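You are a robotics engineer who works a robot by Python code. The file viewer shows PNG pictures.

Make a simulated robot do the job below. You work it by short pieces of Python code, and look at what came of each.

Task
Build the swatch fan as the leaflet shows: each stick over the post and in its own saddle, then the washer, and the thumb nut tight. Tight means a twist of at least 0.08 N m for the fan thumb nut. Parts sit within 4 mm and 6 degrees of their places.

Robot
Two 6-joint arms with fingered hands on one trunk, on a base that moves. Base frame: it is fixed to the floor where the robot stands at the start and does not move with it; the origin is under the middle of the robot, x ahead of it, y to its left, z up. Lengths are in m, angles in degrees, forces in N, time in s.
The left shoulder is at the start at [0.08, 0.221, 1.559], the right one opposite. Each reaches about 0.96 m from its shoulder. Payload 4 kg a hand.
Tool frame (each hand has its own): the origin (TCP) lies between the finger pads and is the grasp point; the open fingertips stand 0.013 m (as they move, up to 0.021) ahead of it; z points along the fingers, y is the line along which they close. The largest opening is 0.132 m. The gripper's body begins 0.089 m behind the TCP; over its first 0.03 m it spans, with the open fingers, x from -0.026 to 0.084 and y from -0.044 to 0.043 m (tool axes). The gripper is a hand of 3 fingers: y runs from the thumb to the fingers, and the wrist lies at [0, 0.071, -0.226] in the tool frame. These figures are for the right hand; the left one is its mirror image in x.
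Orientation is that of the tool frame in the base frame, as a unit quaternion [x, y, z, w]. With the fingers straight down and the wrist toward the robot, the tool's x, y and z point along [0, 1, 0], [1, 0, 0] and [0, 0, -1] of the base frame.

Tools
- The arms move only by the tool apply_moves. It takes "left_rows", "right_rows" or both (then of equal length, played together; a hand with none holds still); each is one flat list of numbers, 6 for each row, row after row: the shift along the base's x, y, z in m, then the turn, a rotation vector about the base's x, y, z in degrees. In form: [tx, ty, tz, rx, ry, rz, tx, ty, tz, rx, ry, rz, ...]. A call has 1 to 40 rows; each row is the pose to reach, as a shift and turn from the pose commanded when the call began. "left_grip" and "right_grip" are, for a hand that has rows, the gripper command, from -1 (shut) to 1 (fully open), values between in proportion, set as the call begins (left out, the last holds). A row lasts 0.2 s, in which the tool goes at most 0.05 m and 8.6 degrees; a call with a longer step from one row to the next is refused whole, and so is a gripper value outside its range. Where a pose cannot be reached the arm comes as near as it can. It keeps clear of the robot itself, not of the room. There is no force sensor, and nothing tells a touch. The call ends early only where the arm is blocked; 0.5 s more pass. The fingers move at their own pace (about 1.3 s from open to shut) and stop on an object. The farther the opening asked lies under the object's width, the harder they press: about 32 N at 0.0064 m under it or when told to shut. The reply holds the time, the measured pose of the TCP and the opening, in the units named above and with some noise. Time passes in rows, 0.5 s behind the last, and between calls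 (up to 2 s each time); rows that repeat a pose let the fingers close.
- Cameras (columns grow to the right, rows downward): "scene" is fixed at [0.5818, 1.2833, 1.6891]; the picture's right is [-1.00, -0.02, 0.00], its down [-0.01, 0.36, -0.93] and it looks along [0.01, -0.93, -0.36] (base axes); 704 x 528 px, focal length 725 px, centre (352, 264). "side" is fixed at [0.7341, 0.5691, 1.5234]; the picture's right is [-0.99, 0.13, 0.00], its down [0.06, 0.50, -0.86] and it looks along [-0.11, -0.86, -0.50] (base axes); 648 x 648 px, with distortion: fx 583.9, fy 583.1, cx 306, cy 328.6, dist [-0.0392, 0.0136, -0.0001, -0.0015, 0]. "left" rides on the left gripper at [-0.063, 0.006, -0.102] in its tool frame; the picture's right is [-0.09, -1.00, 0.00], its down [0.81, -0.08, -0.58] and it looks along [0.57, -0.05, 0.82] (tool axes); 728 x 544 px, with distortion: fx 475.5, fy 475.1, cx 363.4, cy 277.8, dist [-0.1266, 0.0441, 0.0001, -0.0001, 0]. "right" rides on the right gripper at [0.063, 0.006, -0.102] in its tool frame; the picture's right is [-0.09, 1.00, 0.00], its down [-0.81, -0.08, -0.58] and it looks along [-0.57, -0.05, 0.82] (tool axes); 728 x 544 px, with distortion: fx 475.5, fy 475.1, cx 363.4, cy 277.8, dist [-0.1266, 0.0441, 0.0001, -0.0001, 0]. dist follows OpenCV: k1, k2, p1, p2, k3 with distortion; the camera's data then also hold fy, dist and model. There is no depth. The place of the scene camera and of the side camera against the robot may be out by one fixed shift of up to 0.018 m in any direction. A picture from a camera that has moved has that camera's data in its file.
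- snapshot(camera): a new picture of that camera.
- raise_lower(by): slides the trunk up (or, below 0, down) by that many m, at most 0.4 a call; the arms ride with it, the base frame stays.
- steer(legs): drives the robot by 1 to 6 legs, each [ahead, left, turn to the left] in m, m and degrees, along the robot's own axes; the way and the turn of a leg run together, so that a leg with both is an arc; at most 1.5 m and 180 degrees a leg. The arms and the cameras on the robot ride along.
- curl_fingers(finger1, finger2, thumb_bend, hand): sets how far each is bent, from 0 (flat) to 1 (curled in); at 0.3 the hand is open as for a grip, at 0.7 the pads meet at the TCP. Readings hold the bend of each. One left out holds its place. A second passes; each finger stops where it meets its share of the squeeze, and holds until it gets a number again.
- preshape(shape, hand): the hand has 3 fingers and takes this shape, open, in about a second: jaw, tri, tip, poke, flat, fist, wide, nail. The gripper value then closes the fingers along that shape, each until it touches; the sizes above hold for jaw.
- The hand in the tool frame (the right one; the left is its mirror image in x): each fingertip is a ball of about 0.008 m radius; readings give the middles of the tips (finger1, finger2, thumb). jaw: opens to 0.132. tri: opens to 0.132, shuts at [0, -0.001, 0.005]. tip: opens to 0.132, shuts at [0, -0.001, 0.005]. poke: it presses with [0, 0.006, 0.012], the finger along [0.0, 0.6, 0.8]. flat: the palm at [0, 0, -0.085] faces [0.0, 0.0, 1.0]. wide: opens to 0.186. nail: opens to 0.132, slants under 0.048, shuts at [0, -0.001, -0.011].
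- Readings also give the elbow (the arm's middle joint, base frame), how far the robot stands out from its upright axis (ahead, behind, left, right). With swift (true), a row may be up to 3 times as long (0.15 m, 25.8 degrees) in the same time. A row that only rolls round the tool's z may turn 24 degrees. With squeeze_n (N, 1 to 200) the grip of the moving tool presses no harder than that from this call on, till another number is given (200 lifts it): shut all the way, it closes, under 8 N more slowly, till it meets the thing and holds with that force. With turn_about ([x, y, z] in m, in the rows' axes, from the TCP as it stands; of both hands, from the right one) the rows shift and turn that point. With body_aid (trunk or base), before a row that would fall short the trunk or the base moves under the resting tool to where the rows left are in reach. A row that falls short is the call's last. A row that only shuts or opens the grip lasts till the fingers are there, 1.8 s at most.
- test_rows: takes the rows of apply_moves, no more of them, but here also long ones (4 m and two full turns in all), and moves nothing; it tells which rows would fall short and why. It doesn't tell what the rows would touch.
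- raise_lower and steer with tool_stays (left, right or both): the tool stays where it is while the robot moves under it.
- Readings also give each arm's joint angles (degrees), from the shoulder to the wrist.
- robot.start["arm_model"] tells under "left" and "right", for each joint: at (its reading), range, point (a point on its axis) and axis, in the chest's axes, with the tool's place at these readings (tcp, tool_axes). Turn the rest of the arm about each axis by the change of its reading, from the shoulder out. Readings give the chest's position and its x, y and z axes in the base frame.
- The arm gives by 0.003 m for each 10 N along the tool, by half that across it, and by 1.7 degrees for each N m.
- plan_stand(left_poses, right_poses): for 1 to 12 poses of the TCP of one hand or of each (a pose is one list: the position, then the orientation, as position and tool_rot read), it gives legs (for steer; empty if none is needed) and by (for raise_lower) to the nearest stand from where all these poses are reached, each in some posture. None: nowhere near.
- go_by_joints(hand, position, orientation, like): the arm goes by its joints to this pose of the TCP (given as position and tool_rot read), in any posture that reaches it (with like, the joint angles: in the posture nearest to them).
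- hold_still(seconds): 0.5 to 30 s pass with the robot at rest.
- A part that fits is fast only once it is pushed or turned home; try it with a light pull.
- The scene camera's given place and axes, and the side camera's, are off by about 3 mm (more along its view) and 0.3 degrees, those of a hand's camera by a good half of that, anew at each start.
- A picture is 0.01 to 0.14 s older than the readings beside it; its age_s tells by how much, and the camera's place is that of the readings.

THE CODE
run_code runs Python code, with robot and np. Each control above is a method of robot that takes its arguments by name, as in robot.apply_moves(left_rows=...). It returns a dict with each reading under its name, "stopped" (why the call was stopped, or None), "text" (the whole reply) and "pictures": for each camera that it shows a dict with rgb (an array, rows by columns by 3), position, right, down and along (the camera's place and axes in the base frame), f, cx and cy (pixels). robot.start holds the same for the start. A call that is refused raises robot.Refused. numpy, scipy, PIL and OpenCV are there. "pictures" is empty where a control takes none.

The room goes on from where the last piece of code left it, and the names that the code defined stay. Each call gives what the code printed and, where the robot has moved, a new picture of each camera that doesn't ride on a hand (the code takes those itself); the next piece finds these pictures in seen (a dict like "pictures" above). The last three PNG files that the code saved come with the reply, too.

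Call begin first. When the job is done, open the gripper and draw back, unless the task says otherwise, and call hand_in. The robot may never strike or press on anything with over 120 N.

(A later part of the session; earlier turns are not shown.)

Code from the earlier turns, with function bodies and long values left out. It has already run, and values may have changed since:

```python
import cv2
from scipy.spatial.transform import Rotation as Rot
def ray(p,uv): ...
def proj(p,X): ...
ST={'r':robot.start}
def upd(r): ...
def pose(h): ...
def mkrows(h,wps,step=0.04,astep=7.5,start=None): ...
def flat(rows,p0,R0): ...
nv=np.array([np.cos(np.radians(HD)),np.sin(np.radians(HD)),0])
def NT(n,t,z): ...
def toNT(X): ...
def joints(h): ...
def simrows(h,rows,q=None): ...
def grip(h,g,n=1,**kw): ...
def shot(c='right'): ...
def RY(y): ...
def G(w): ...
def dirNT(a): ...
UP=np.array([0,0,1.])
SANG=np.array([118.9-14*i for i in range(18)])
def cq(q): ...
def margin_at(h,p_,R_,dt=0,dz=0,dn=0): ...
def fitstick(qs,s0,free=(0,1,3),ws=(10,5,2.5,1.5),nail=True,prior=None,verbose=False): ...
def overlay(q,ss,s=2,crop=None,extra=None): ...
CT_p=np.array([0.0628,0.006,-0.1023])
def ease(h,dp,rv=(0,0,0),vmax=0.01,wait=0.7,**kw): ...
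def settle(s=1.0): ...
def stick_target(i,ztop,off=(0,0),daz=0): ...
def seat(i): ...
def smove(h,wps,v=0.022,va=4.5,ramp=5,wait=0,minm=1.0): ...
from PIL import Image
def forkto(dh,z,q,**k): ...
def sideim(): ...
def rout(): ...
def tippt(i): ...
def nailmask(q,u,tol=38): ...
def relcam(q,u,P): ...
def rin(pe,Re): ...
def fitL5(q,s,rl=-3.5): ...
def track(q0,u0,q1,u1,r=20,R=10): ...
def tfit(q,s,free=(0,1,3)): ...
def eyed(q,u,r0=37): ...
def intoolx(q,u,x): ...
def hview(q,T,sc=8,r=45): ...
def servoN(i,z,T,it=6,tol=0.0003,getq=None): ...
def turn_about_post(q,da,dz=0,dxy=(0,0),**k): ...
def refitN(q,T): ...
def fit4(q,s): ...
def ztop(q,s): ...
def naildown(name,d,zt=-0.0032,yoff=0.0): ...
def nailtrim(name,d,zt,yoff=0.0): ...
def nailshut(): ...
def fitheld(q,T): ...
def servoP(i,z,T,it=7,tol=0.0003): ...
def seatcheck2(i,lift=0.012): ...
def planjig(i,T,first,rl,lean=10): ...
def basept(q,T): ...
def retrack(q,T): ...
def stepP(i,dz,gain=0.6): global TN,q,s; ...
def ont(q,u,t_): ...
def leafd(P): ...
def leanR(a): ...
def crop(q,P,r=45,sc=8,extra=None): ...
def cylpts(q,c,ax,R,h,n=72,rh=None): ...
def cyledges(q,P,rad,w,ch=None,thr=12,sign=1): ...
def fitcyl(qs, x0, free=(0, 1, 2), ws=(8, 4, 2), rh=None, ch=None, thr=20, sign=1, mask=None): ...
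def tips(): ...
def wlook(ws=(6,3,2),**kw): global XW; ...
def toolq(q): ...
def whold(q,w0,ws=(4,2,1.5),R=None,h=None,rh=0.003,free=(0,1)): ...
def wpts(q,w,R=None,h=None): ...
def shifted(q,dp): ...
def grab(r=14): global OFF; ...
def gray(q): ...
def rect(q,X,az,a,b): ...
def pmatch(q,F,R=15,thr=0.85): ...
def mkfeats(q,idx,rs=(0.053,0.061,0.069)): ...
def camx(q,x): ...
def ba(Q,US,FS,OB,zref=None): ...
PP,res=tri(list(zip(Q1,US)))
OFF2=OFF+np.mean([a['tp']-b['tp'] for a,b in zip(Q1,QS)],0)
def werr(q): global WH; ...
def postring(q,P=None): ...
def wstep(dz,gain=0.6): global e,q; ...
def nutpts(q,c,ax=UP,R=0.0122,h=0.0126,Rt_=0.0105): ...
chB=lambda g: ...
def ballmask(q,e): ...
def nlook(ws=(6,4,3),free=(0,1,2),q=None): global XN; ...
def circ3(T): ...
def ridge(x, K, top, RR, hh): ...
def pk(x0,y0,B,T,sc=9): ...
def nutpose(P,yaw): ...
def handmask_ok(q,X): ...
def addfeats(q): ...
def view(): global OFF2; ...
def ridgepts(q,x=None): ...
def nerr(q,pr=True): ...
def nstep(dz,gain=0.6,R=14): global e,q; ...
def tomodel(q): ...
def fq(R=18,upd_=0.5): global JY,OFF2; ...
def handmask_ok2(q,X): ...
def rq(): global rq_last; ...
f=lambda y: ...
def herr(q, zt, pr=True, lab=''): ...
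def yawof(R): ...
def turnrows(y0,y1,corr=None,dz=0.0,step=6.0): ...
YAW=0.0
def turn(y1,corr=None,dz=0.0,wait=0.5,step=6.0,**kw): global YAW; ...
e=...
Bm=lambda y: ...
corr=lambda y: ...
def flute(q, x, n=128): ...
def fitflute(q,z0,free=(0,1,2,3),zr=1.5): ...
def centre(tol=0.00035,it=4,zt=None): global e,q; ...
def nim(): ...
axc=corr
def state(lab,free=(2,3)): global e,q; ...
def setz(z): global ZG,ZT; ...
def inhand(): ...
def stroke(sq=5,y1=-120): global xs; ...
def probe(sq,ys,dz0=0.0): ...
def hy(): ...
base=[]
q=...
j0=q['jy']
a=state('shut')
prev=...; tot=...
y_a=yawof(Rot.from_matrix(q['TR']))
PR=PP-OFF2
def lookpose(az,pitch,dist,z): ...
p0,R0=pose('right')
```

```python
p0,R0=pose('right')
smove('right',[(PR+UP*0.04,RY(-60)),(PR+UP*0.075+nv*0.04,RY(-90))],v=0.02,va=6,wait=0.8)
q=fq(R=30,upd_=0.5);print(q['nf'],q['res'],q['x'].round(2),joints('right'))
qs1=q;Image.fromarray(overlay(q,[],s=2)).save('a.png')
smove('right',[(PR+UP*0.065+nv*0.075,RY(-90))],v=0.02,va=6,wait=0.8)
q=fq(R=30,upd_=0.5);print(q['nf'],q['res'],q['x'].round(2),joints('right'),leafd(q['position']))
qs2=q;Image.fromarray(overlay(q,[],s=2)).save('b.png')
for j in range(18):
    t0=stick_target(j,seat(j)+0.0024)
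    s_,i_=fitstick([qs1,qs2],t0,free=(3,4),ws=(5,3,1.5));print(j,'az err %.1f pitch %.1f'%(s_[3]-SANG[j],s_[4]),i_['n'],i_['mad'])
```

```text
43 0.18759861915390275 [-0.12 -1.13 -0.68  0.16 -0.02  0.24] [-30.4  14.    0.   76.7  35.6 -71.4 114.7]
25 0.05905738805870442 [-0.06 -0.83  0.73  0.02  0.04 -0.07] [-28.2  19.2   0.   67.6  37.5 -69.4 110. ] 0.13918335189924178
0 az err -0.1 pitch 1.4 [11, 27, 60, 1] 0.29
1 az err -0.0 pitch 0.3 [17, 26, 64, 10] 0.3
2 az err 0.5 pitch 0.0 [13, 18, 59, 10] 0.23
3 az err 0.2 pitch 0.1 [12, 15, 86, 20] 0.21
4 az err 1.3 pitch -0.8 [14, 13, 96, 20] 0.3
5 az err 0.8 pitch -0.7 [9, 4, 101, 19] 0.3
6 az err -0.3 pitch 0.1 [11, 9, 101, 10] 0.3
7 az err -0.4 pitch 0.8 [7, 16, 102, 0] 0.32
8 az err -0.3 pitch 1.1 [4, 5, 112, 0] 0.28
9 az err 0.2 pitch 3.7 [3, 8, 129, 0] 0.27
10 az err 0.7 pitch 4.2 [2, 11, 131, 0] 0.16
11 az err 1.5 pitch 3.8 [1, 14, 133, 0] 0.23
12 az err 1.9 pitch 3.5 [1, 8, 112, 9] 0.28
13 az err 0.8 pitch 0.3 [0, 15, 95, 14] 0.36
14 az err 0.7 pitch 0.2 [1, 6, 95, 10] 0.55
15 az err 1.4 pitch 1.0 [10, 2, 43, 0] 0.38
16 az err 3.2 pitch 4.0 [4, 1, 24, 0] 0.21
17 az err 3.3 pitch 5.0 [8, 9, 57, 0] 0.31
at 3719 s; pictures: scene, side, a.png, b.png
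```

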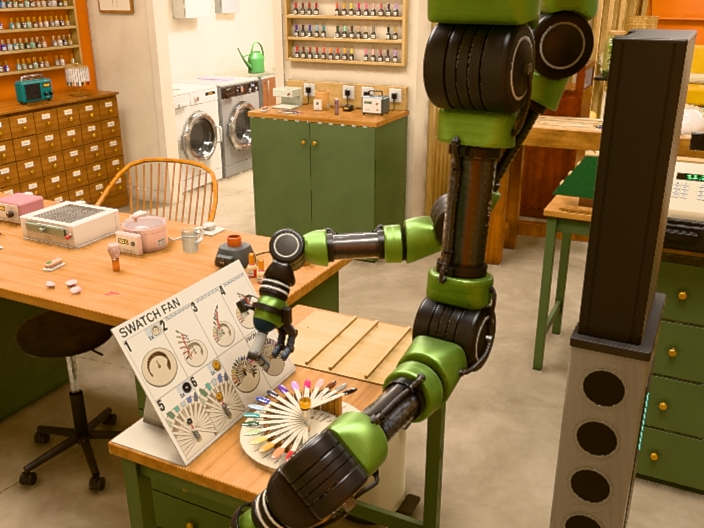

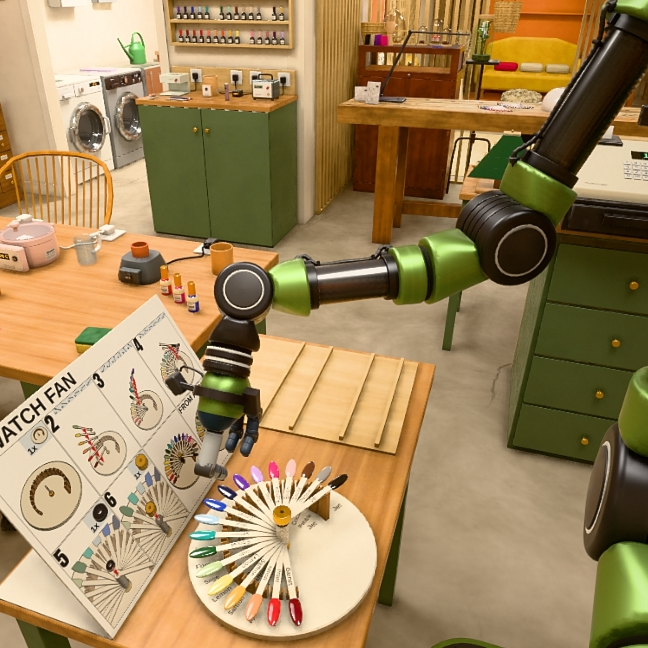

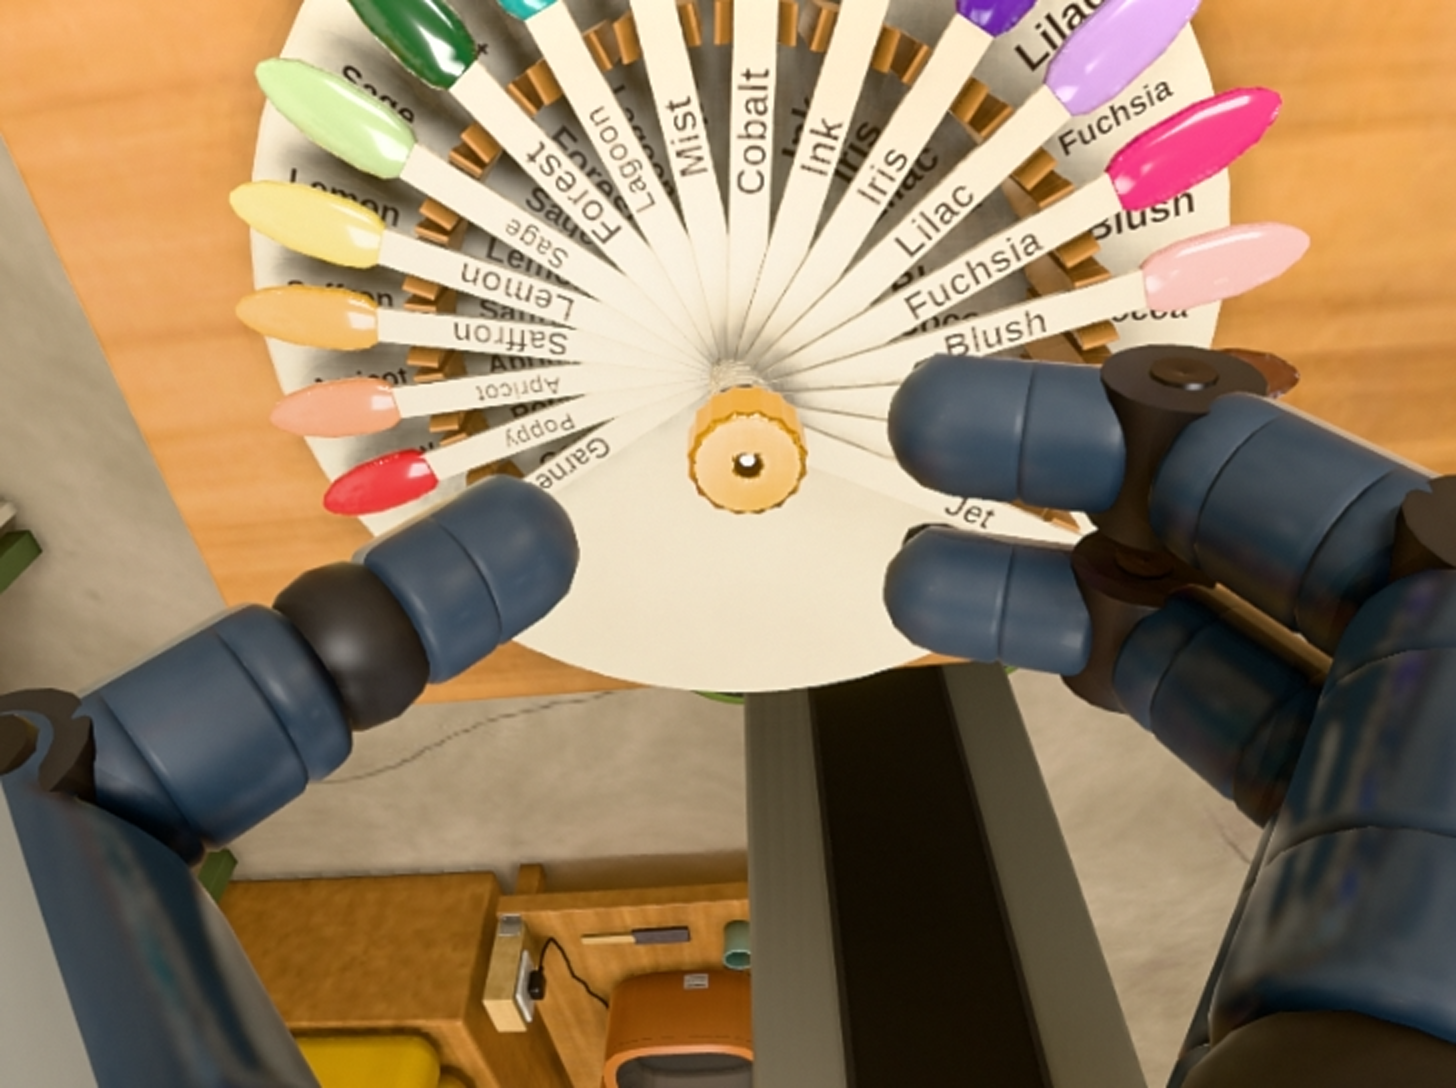

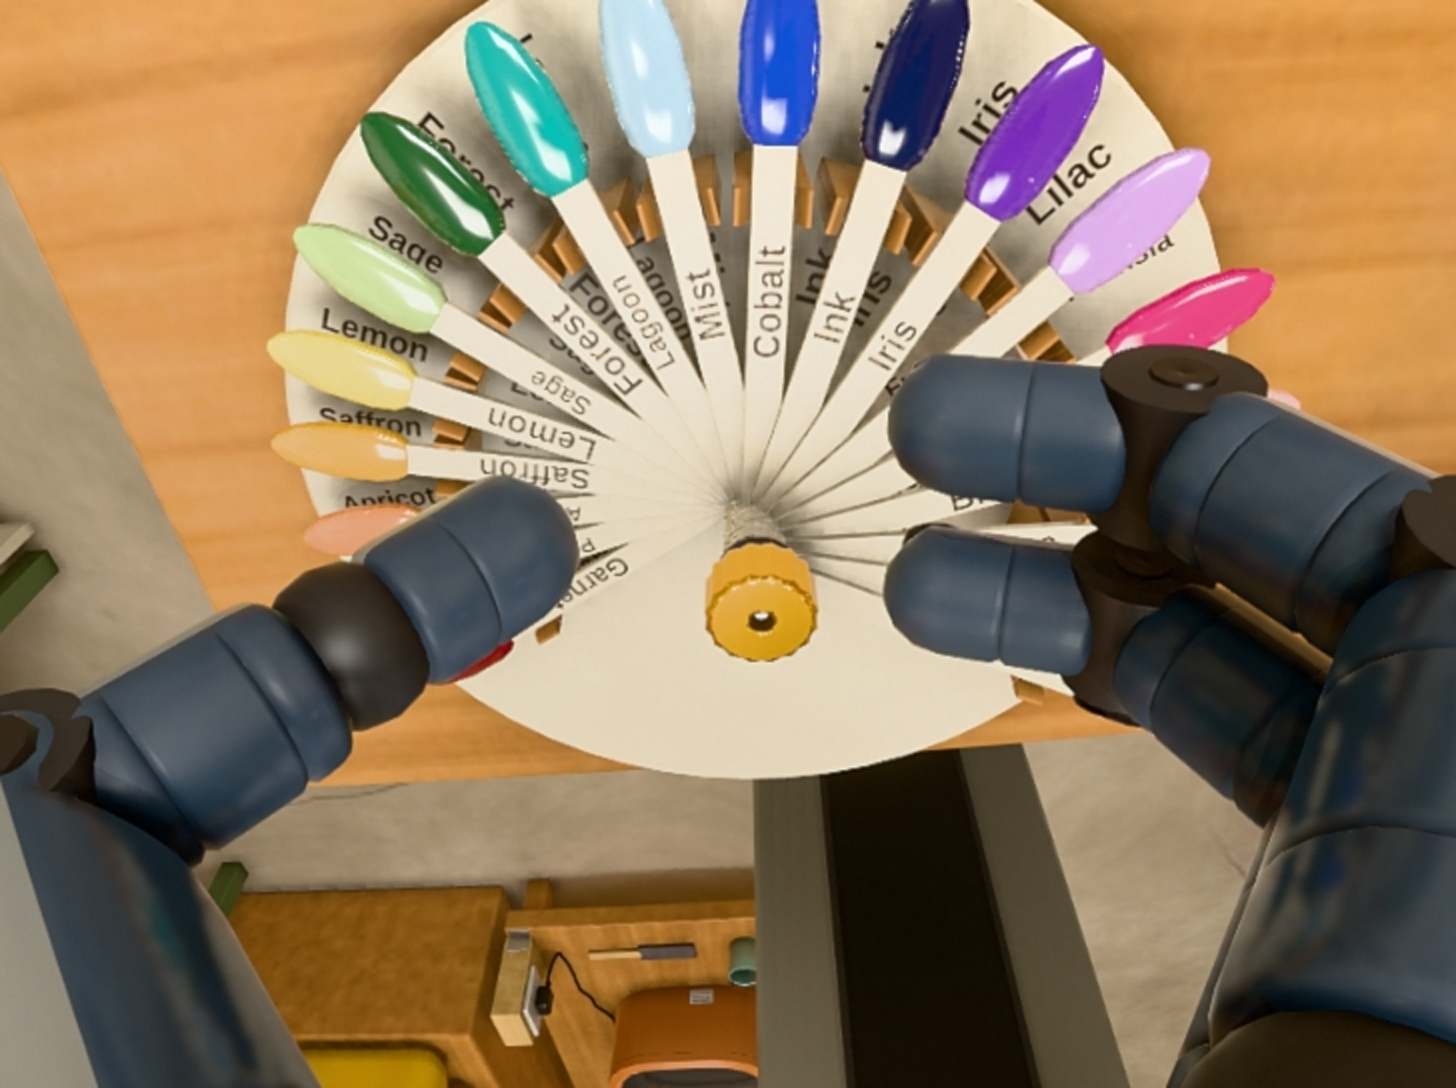

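```python
smove('right',[(NT(0.64,0.2,0.96),RY(-90)),(NT(0.60,0.0,0.95),RY(-110))],v=0.035,va=7,wait=0.3)
CL=np.array([-0.063,0.006,-0.102]);RL=np.array([[-0.09,-1.0,0.0],[0.81,-0.08,-0.58],[0.57,-0.05,0.82]]).T
u_,_,vt=np.linalg.svd(RL);RL=u_@vt
def lcampose(az,dist,z,roll,aimz=0.865):
    c=PR+dirNT(az)*dist;c[2]=z;al=np.r_[PR[:2],aimz]-c;al/=np.linalg.norm(al);ri=np.cross(al,UP);ri/=np.linalg.norm(ri);dn=np.cross(al,ri)
    Rc=Rot.from_rotvec(al*np.radians(roll)).as_matrix()@np.array([ri,dn,al]).T;R=Rot.from_matrix(Rc@RL.T);return c-R.apply(CL),R
pl,Rl=pose('left');out=[]
for az in(90,105,120,135):
  for roll in range(0,360,30):
    p_,R_=lcampose(az,0.27,0.89,roll);wr=p_+R_.apply([0,0.071,-0.226])
    m=margin_at('left',p_,R_)[0]
    if m<5: continue
    mid=lcampose(az,0.36,0.95,roll)
    w=simrows('left',mkrows('left',[mid,(p_,R_)],0.02,4,start=(pl,Rl)))[0]
    print(az,roll,round(float(m)),round(float(w)),'tcp',toNT(p_).round(3),'wrist',toNT(wr).round(3),round(np.degrees((R_*Rl.inv()).magnitude())))
print(toNT(pl),toNT(Rl.apply([0,0,1])).round(2),toNT(Rl.apply([1,0,0])).round(2))
```

```text
90 150 12 10 tcp [0.618 0.459 0.873] wrist [0.618 0.633 1.033] 59
90 180 44 24 tcp [0.621 0.459 0.872] wrist [0.55  0.635 1.014] 55
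90 210 34 24 tcp [0.625 0.459 0.873] wrist [0.5   0.639 0.963] 65
105 180 40 24 tcp [0.582 0.454 0.872] wrist [0.468 0.605 1.014] 53
105 210 44 23 tcp [0.585 0.454 0.873] wrist [0.419 0.597 0.963] 59
105 240 16 14 tcp [0.588 0.455 0.876] wrist [0.4   0.599 0.894] 77
120 90 18 -44 tcp [0.539 0.434 0.879] wrist [0.557 0.653 0.967] 111
120 120 14 -30 tcp [0.54  0.435 0.875] wrist [0.515 0.624 1.016] 87
120 180 39 23 tcp [0.545 0.439 0.872] wrist [0.396 0.555 1.014] 55
120 210 44 23 tcp [0.548 0.44  0.873] wrist [0.351 0.535 0.963] 57
120 240 24 13 tcp [0.551 0.441 0.876] wrist [0.332 0.532 0.894] 71
135 90 33 -51 tcp [0.509 0.409 0.879] wrist [0.469 0.625 0.967] 119
135 120 22 -38 tcp [0.51  0.41  0.875] wrist [0.436 0.586 1.016] 95
135 180 34 23 tcp [0.514 0.415 0.872] wrist [0.339 0.489 1.014] 60
[0.3646 0.8446 0.9449] [ 0.02  0.06 -1.  ] [ 0.16 -0.99 -0.06]
at 3723 s; pictures: scene, side
```

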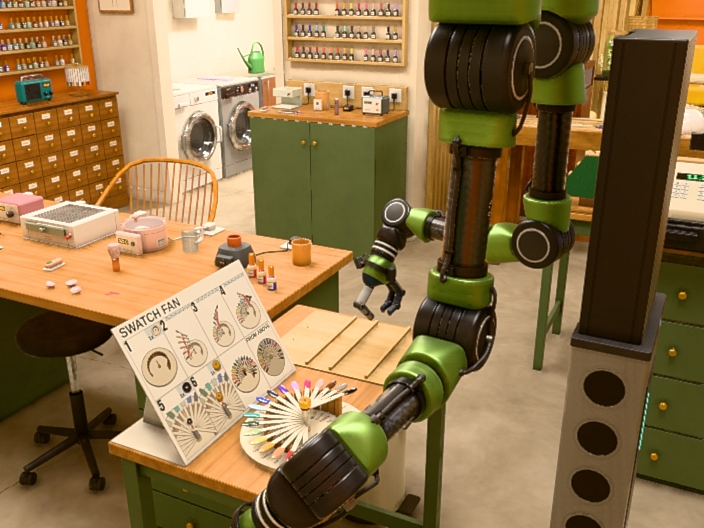

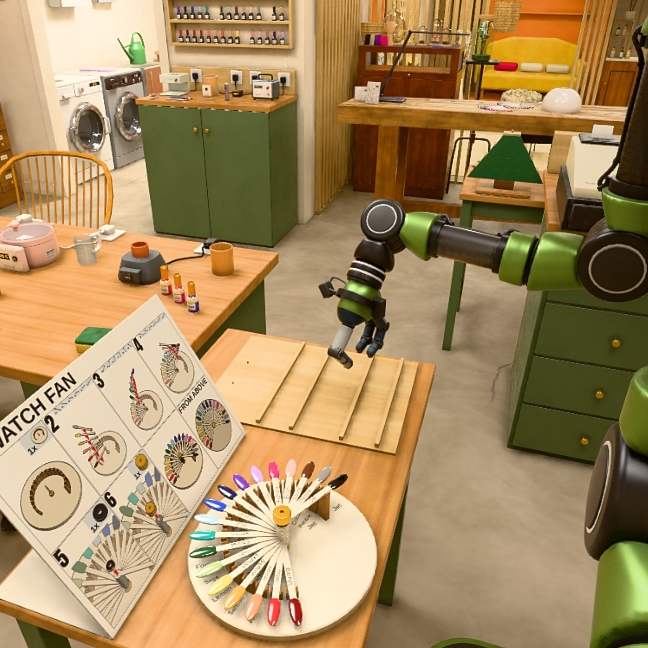

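```python
LHOME=pose('left');print(ST['r']['left_gripper_width'])
smove('left',[lcampose(120,0.36,0.95,180),lcampose(120,0.29,0.90,180),lcampose(120,0.25,0.89,180)],v=0.03,va=6,wait=0.9)
ql=cq(shot('left'));im=ql['rgb'][::-1,::-1]
Image.fromarray(cv2.resize(im,None,fx=2,fy=2,interpolation=cv2.INTER_CUBIC)).save('a.png')
u=proj(ql,PR-UP*0.015)[0];u=np.array([727-u[0],543-u[1]]).astype(int)
Image.fromarray(cv2.resize(im[u[1]-50:u[1]+50,u[0]-50:u[0]+50],None,fx=10,fy=10,interpolation=cv2.INTER_CUBIC)).save('b.png')
```

```text
0.0123
at 3729 s; pictures: scene, side, a.png, b.png
```

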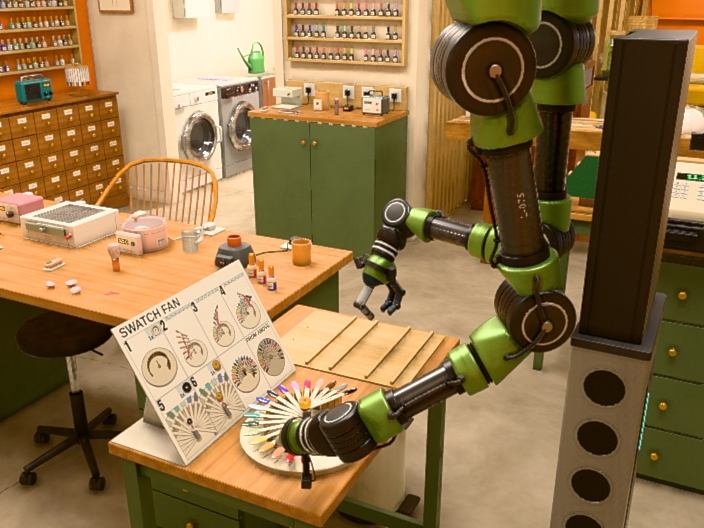

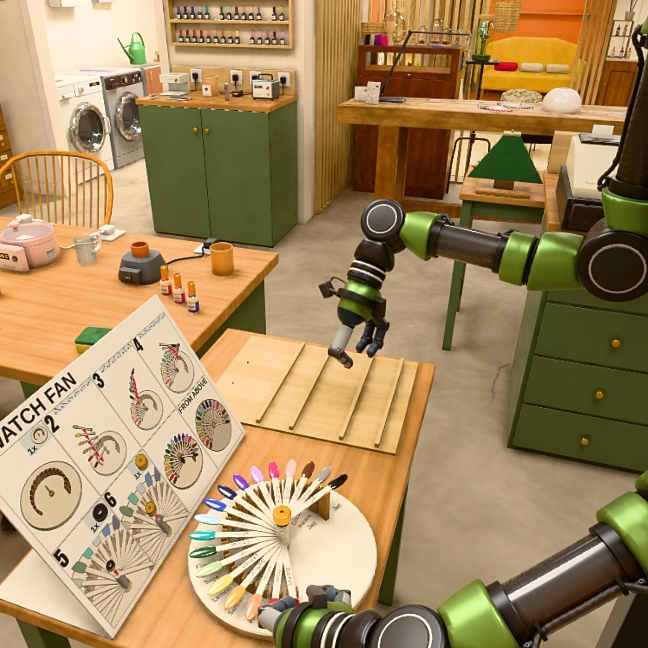

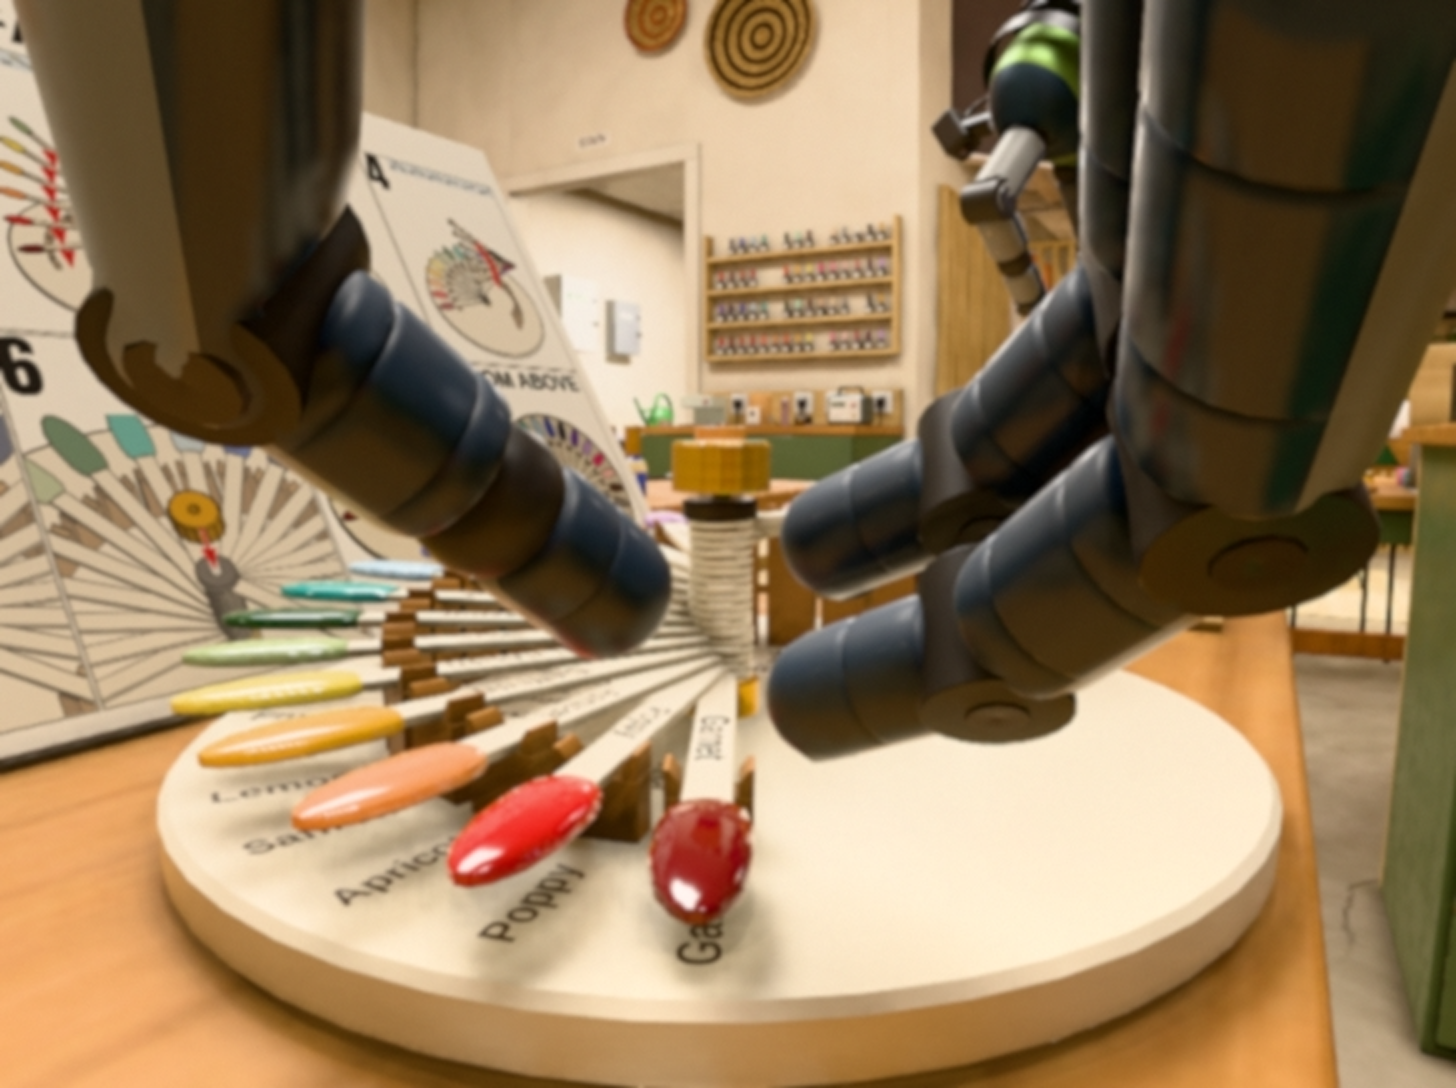

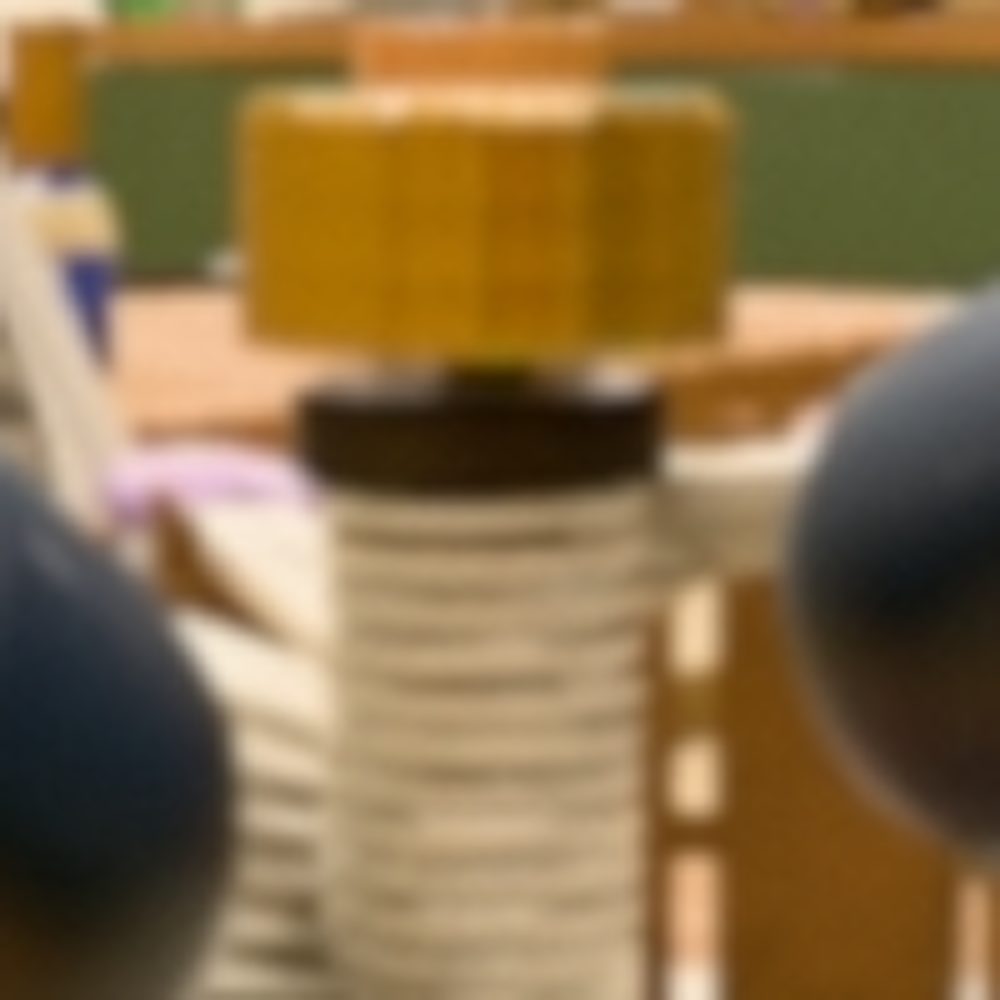

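```python
smove('left',[lcampose(125,0.29,0.90,180)],v=0.02,va=5,wait=0.2)
grip('left',G(0.11),n=6);settle(0.6)
ql=cq(shot('left'))
# align the left camera on the nut/washer
Image.fromarray(cv2.resize(ql['rgb'][::-1,::-1][190:440,130:600],None,fx=3.4,fy=3.4,interpolation=cv2.INTER_CUBIC)).save('a.png')
print(proj(ql,PR))
```

```text
[[360.0459 312.7976]]
at 3734 s; pictures: scene, side, a.png
```

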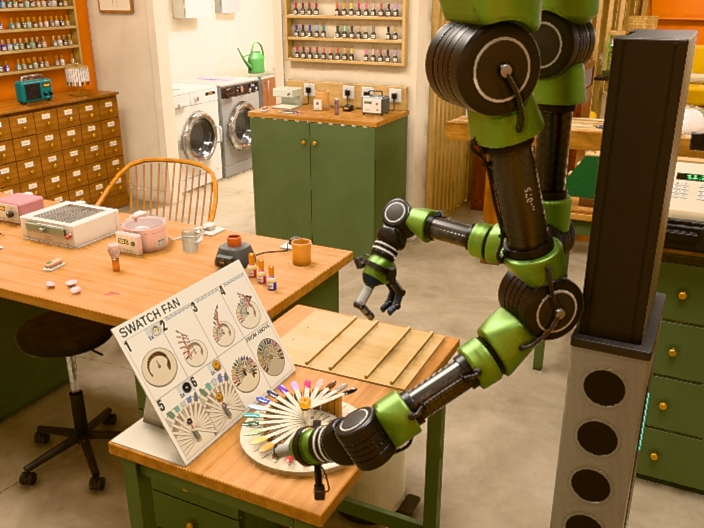

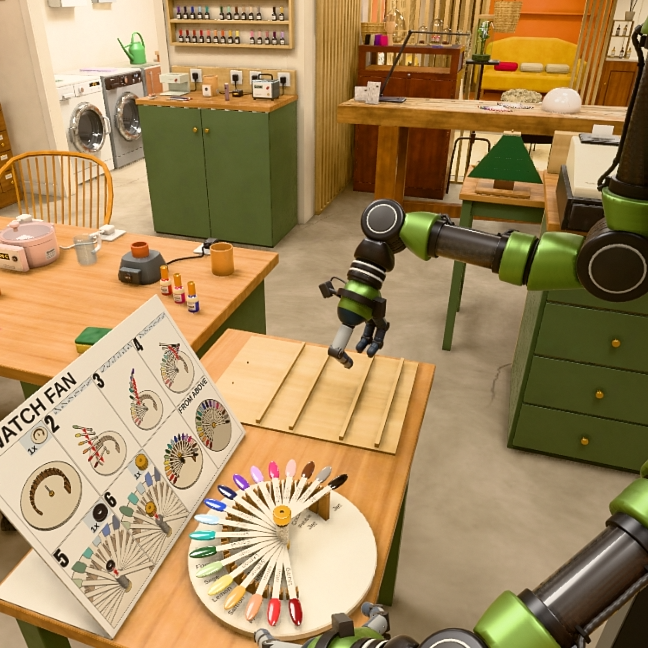

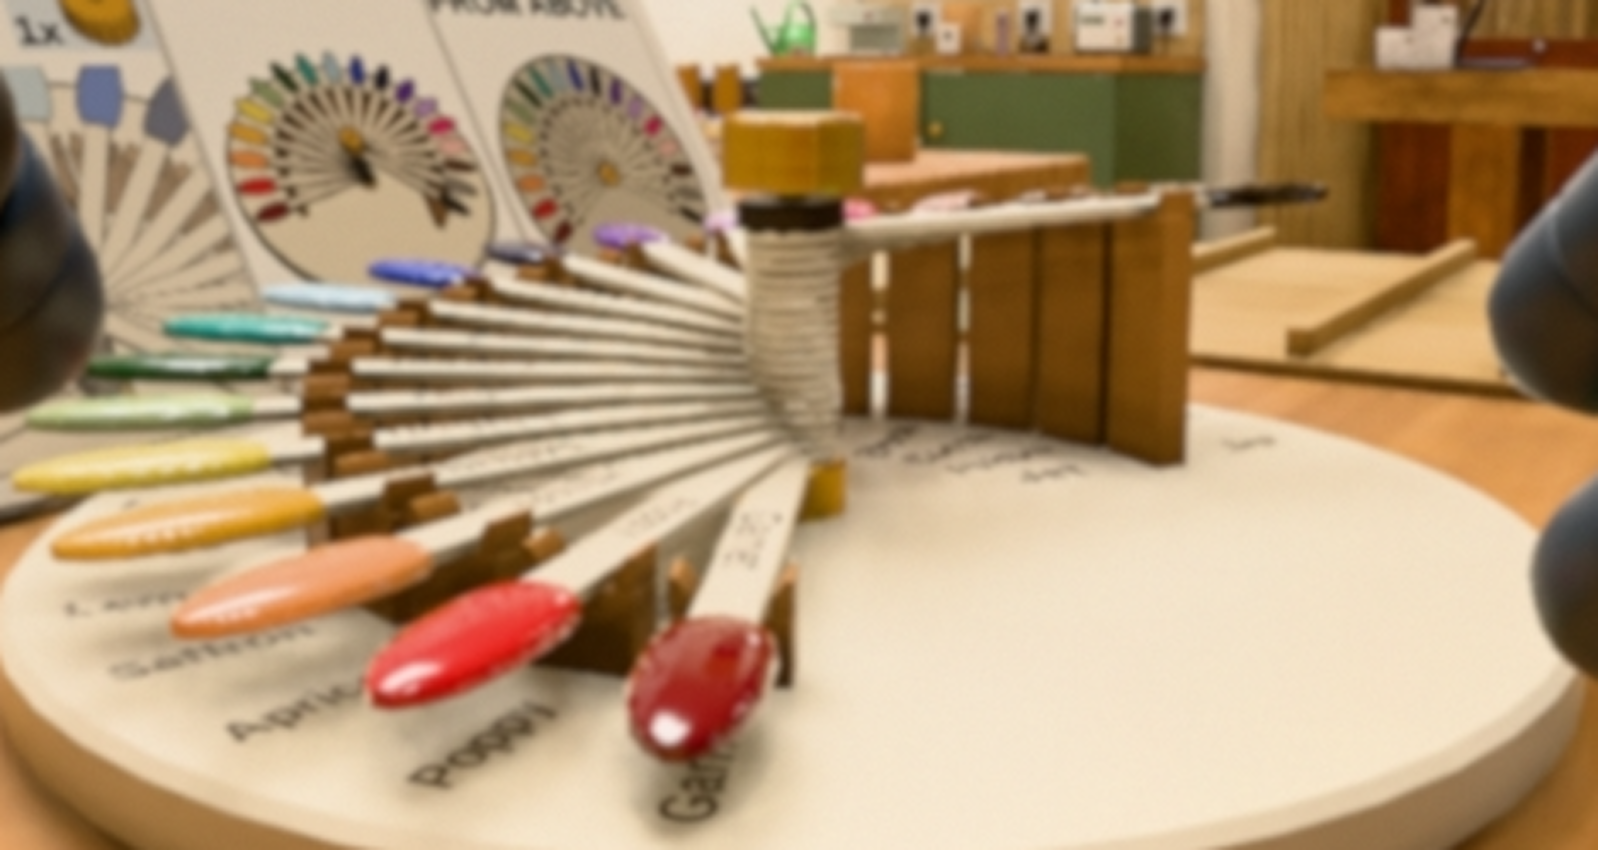

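```python
def px(X,Y): return np.array([727-(130+X/3.4-0.5),543-(190+Y/3.4-0.5)])
# model frame: shift camera so the washer's near-bottom edge centre fits
Pw_=PP.copy();Pw_[2]=0.8695;Pw_=Pw_+dirNT(125)*0.0096
c=shifted(ql,OFF2);c=relcam(c,px(790,229),Pw_);print(toNT(c['position']-ql['position']-OFF2)*1000)
im=cv2.resize(c['rgb'][::-1,::-1],None,fx=7,fy=7,interpolation=cv2.INTER_CUBIC).copy()
for j in(5,6,7,8,9,17):
    for r in np.arange(0.01,0.131,0.01):
        P=PP+dirNT(SANG[j])*r;P[2]=seat(j)+0.0024;u=proj(c,P)[0];u=np.array([727-u[0],543-u[1]]);cv2.circle(im,tuple(np.round((u+0.5)*7-0.5).astype(int).tolist()),2,(255,0,0),-1)
Image.fromarray(np.vstack([im[215*7:275*7,330*7:530*7],im[255*7:320*7,160*7:360*7]])).save('a.png')
for X,Y,lab in((1150,196,'Jet top near saddle'),):
    d=ray(c,px(X,Y)[None])[0];nn=dirNT(SANG[17]+90);t_=((PP-c['position'])@nn)/(d@nn);P=c['position']+d*t_;print(lab,np.linalg.norm((P-PP)[:2]),P[2])
```

```text
[-2.3666 -1.5775 -0.5846]
Jet top near saddle 0.08073207717452541 0.8713108427971923
at 3734 s; pictures: a.png
```

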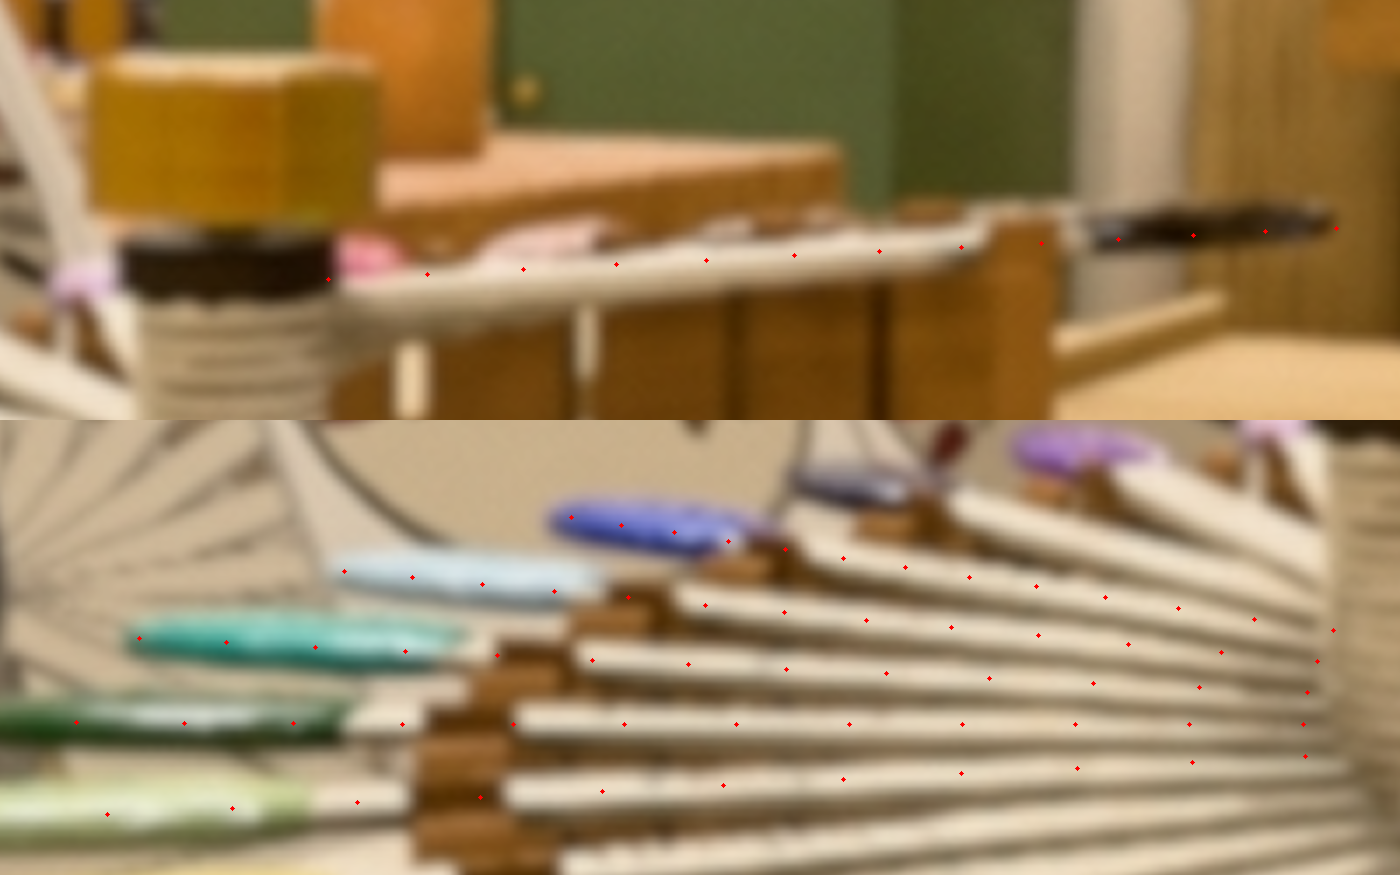

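```python
smove('left',[lcampose(122,0.36,0.95,180),LHOME],v=0.03,va=6,wait=0.2)
upd(robot.preshape(shape='jaw',hand='right'));settle(0.3)
for w_ in(0.02,0.034):
    grip('right',G(w_),n=6,squeeze_n=20);settle(0.3);print(w_,tips())
smove('right',[(NT(0.62,0.2,0.945),RY(-80)),(PR+UP*0.045,RY(-60))],v=0.03,va=6,wait=0.8)
YAW=-60.0
q=fq(R=30,upd_=0.7);e=herr(q,0.025)
ease('right',e,wait=0.7,vmax=0.004);q=fq(R=20);e=herr(q,0.025)
Image.fromarray(overlay(q,[],s=2,extra=postring(q))).save('a.png')
```

```text
time_s: 3735.0
left_position: [0.6674, 0.1853, 0.8841]
left_tool_rot: [0.667, -0.631, 0.314, 0.243]
left_gripper_width: 0.1105
left_shape: jaw
left_bend: [0.37, 0.37, 0.36]
left_fingertips: [[-0.0122, 0.0628, 0.0063], [0.0116, 0.0619, 0.0047], [0.0, -0.0635, 0.0049]]
left_joint angles: [48.0, -25.7, 0.0, 89.2, 74.0, -49.5, 134.0]
left_elbow: [0.3033, 0.2335, 1.2224]
left hand out of reach, approached as far as the arm can: row 3 (row 3: the arm would meet the robot's body; short by 0.006 m and 1.0 degrees)
right_position: [0.5393, -0.264, 0.9482]
right_tool_rot: [0.922, -0.388, -0.001, 0.003]
right_gripper_width: 0.0363
right_shape: nail
right_bend: [0.63, 0.64, 0.48]
right_fingertips: [[0.0119, 0.0263, -0.0112], [-0.012, 0.0263, -0.0109], [0.0002, -0.0272, -0.0124]]
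right_joint angles: [11.2, -8.3, 0.0, 100.7, 39.3, -86.5, 98.0]
right_elbow: [0.2145, -0.1011, 1.1986]
left joints allow a turn about the tool's z of: [110.0, 0.0]
trunk travel left (down, up): [-0.828, 0.012]
robot x, y, heading: [0.2455, 0.1217, -26.4]
stands out: [0.51, 0.29, 0.392, 0.346]
chest position: [0.2544, 0.12, 1.5744]
chest axes: [[0.898, -0.4399, -0.0009], [0.4399, 0.898, 0.0001], [0.0008, -0.0005, 1.0]]
Traceback (most recent call last):
  File "code533", line 1, in <module>
    smove('left',[lcampose(122,0.36,0.95,180),LHOME],v=0.03,va=6,wait=0.2)
    ~~~~~^^^^^^^^^^^^^^^^^^^^^^^^^^^^^^^^^^^^^^^^^^^^^^^^^^^^^^^^^^^^^^^^^
  File "code204", line 15, in smove
    if r['stopped'] or 'out of reach' in r['text']: print(r['text']);raise RuntimeError('stopped')
                                                                     ^^^^^^^^^^^^^^^^^^^^^^^^^^^^^
RuntimeError: stopped
at 3735 s; pictures: scene, side
```

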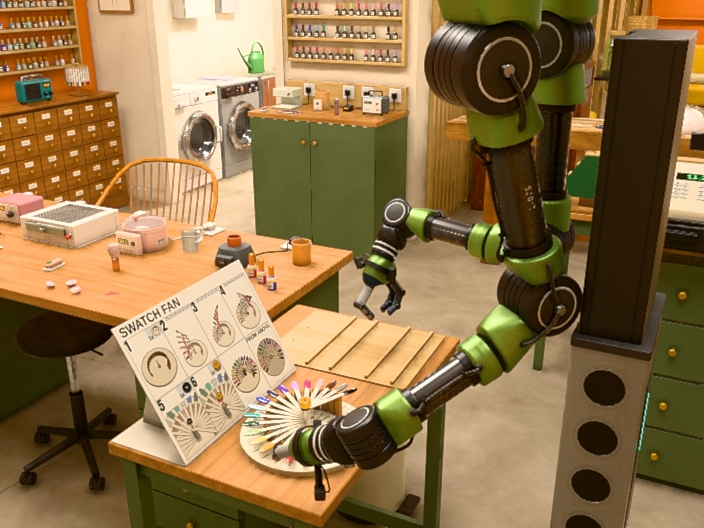

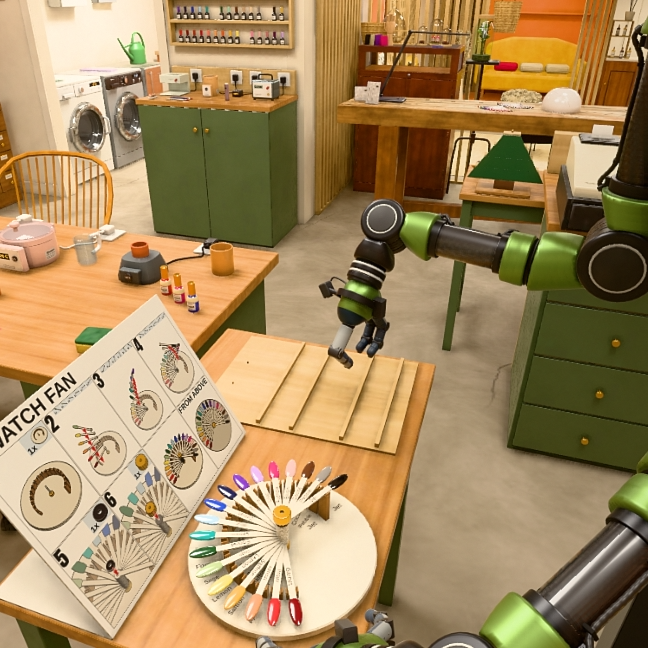

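```python
wps=[lcampose(114,0.29,0.915,180),lcampose(108,0.35,0.945,180),LHOME]
st=pose('left');rows=mkrows('left',wps,0.04,7,start=st)
r=robot.test_rows(left_rows=flat(rows,*st));print(r['text'][:600])
```

```text
every row is in reach
left fingertips at the last pose, as now bent (base frame): [[0.642, 0.631, 0.938], [0.635, 0.608, 0.938], [0.76, 0.582, 0.941]]
at 3735 s; pictures: scene, side
```

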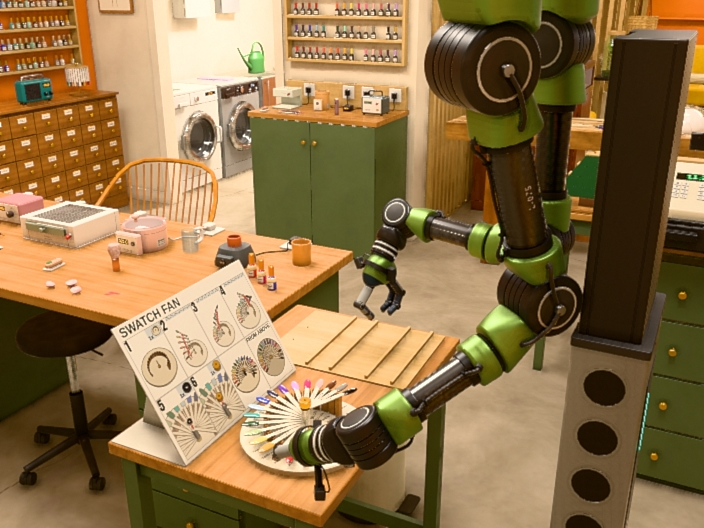

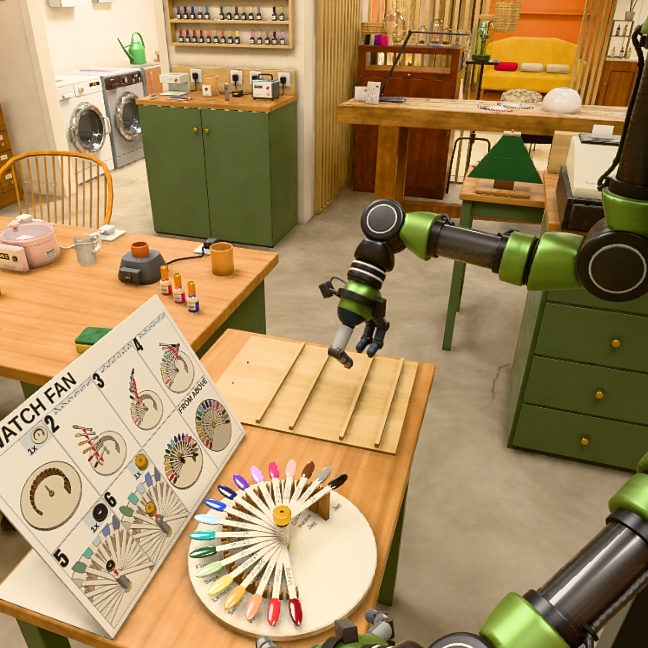

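```python
smove('left',wps,v=0.025,va=5,wait=0.2)
upd(robot.preshape(shape='jaw',hand='right'));settle(0.3)
for w_ in(0.02,0.034):
    grip('right',G(w_),n=6,squeeze_n=20);settle(0.3);print(w_,tips())
smove('right',[(NT(0.62,0.2,0.945),RY(-80)),(PR+UP*0.045,RY(-60))],v=0.03,va=6,wait=0.8)
YAW=-60.0
q=fq(R=30,upd_=0.7);e=herr(q,0.025)
ease('right',e,wait=0.7,vmax=0.004);q=fq(R=20);e=herr(q,0.025)
Image.fromarray(overlay(q,[],s=2,extra=postring(q))).save('a.png')
```

```text
0.02 [[11.6, 19.0, 4.7], [-12.3, 17.3, 5.5], [0.4, -18.6, 3.9]]
0.034 [[11.4, 25.2, 5.0], [-11.4, 24.7, 5.7], [-0.1, -26.3, 4.1]]
 f20 0.12 err n,t,z [  2.25  -0.57 -18.43] tilt [-0.2 -0.9] jy -0.07 [ 25.2  24.7 -26.3]
 f20 0.12 err n,t,z [-0.52 -0.4  -0.8 ] tilt [-0.2 -0.5] jy -0.00 [ 25.2  24.7 -26.3]
at 3755 s; pictures: scene, side, a.png
```

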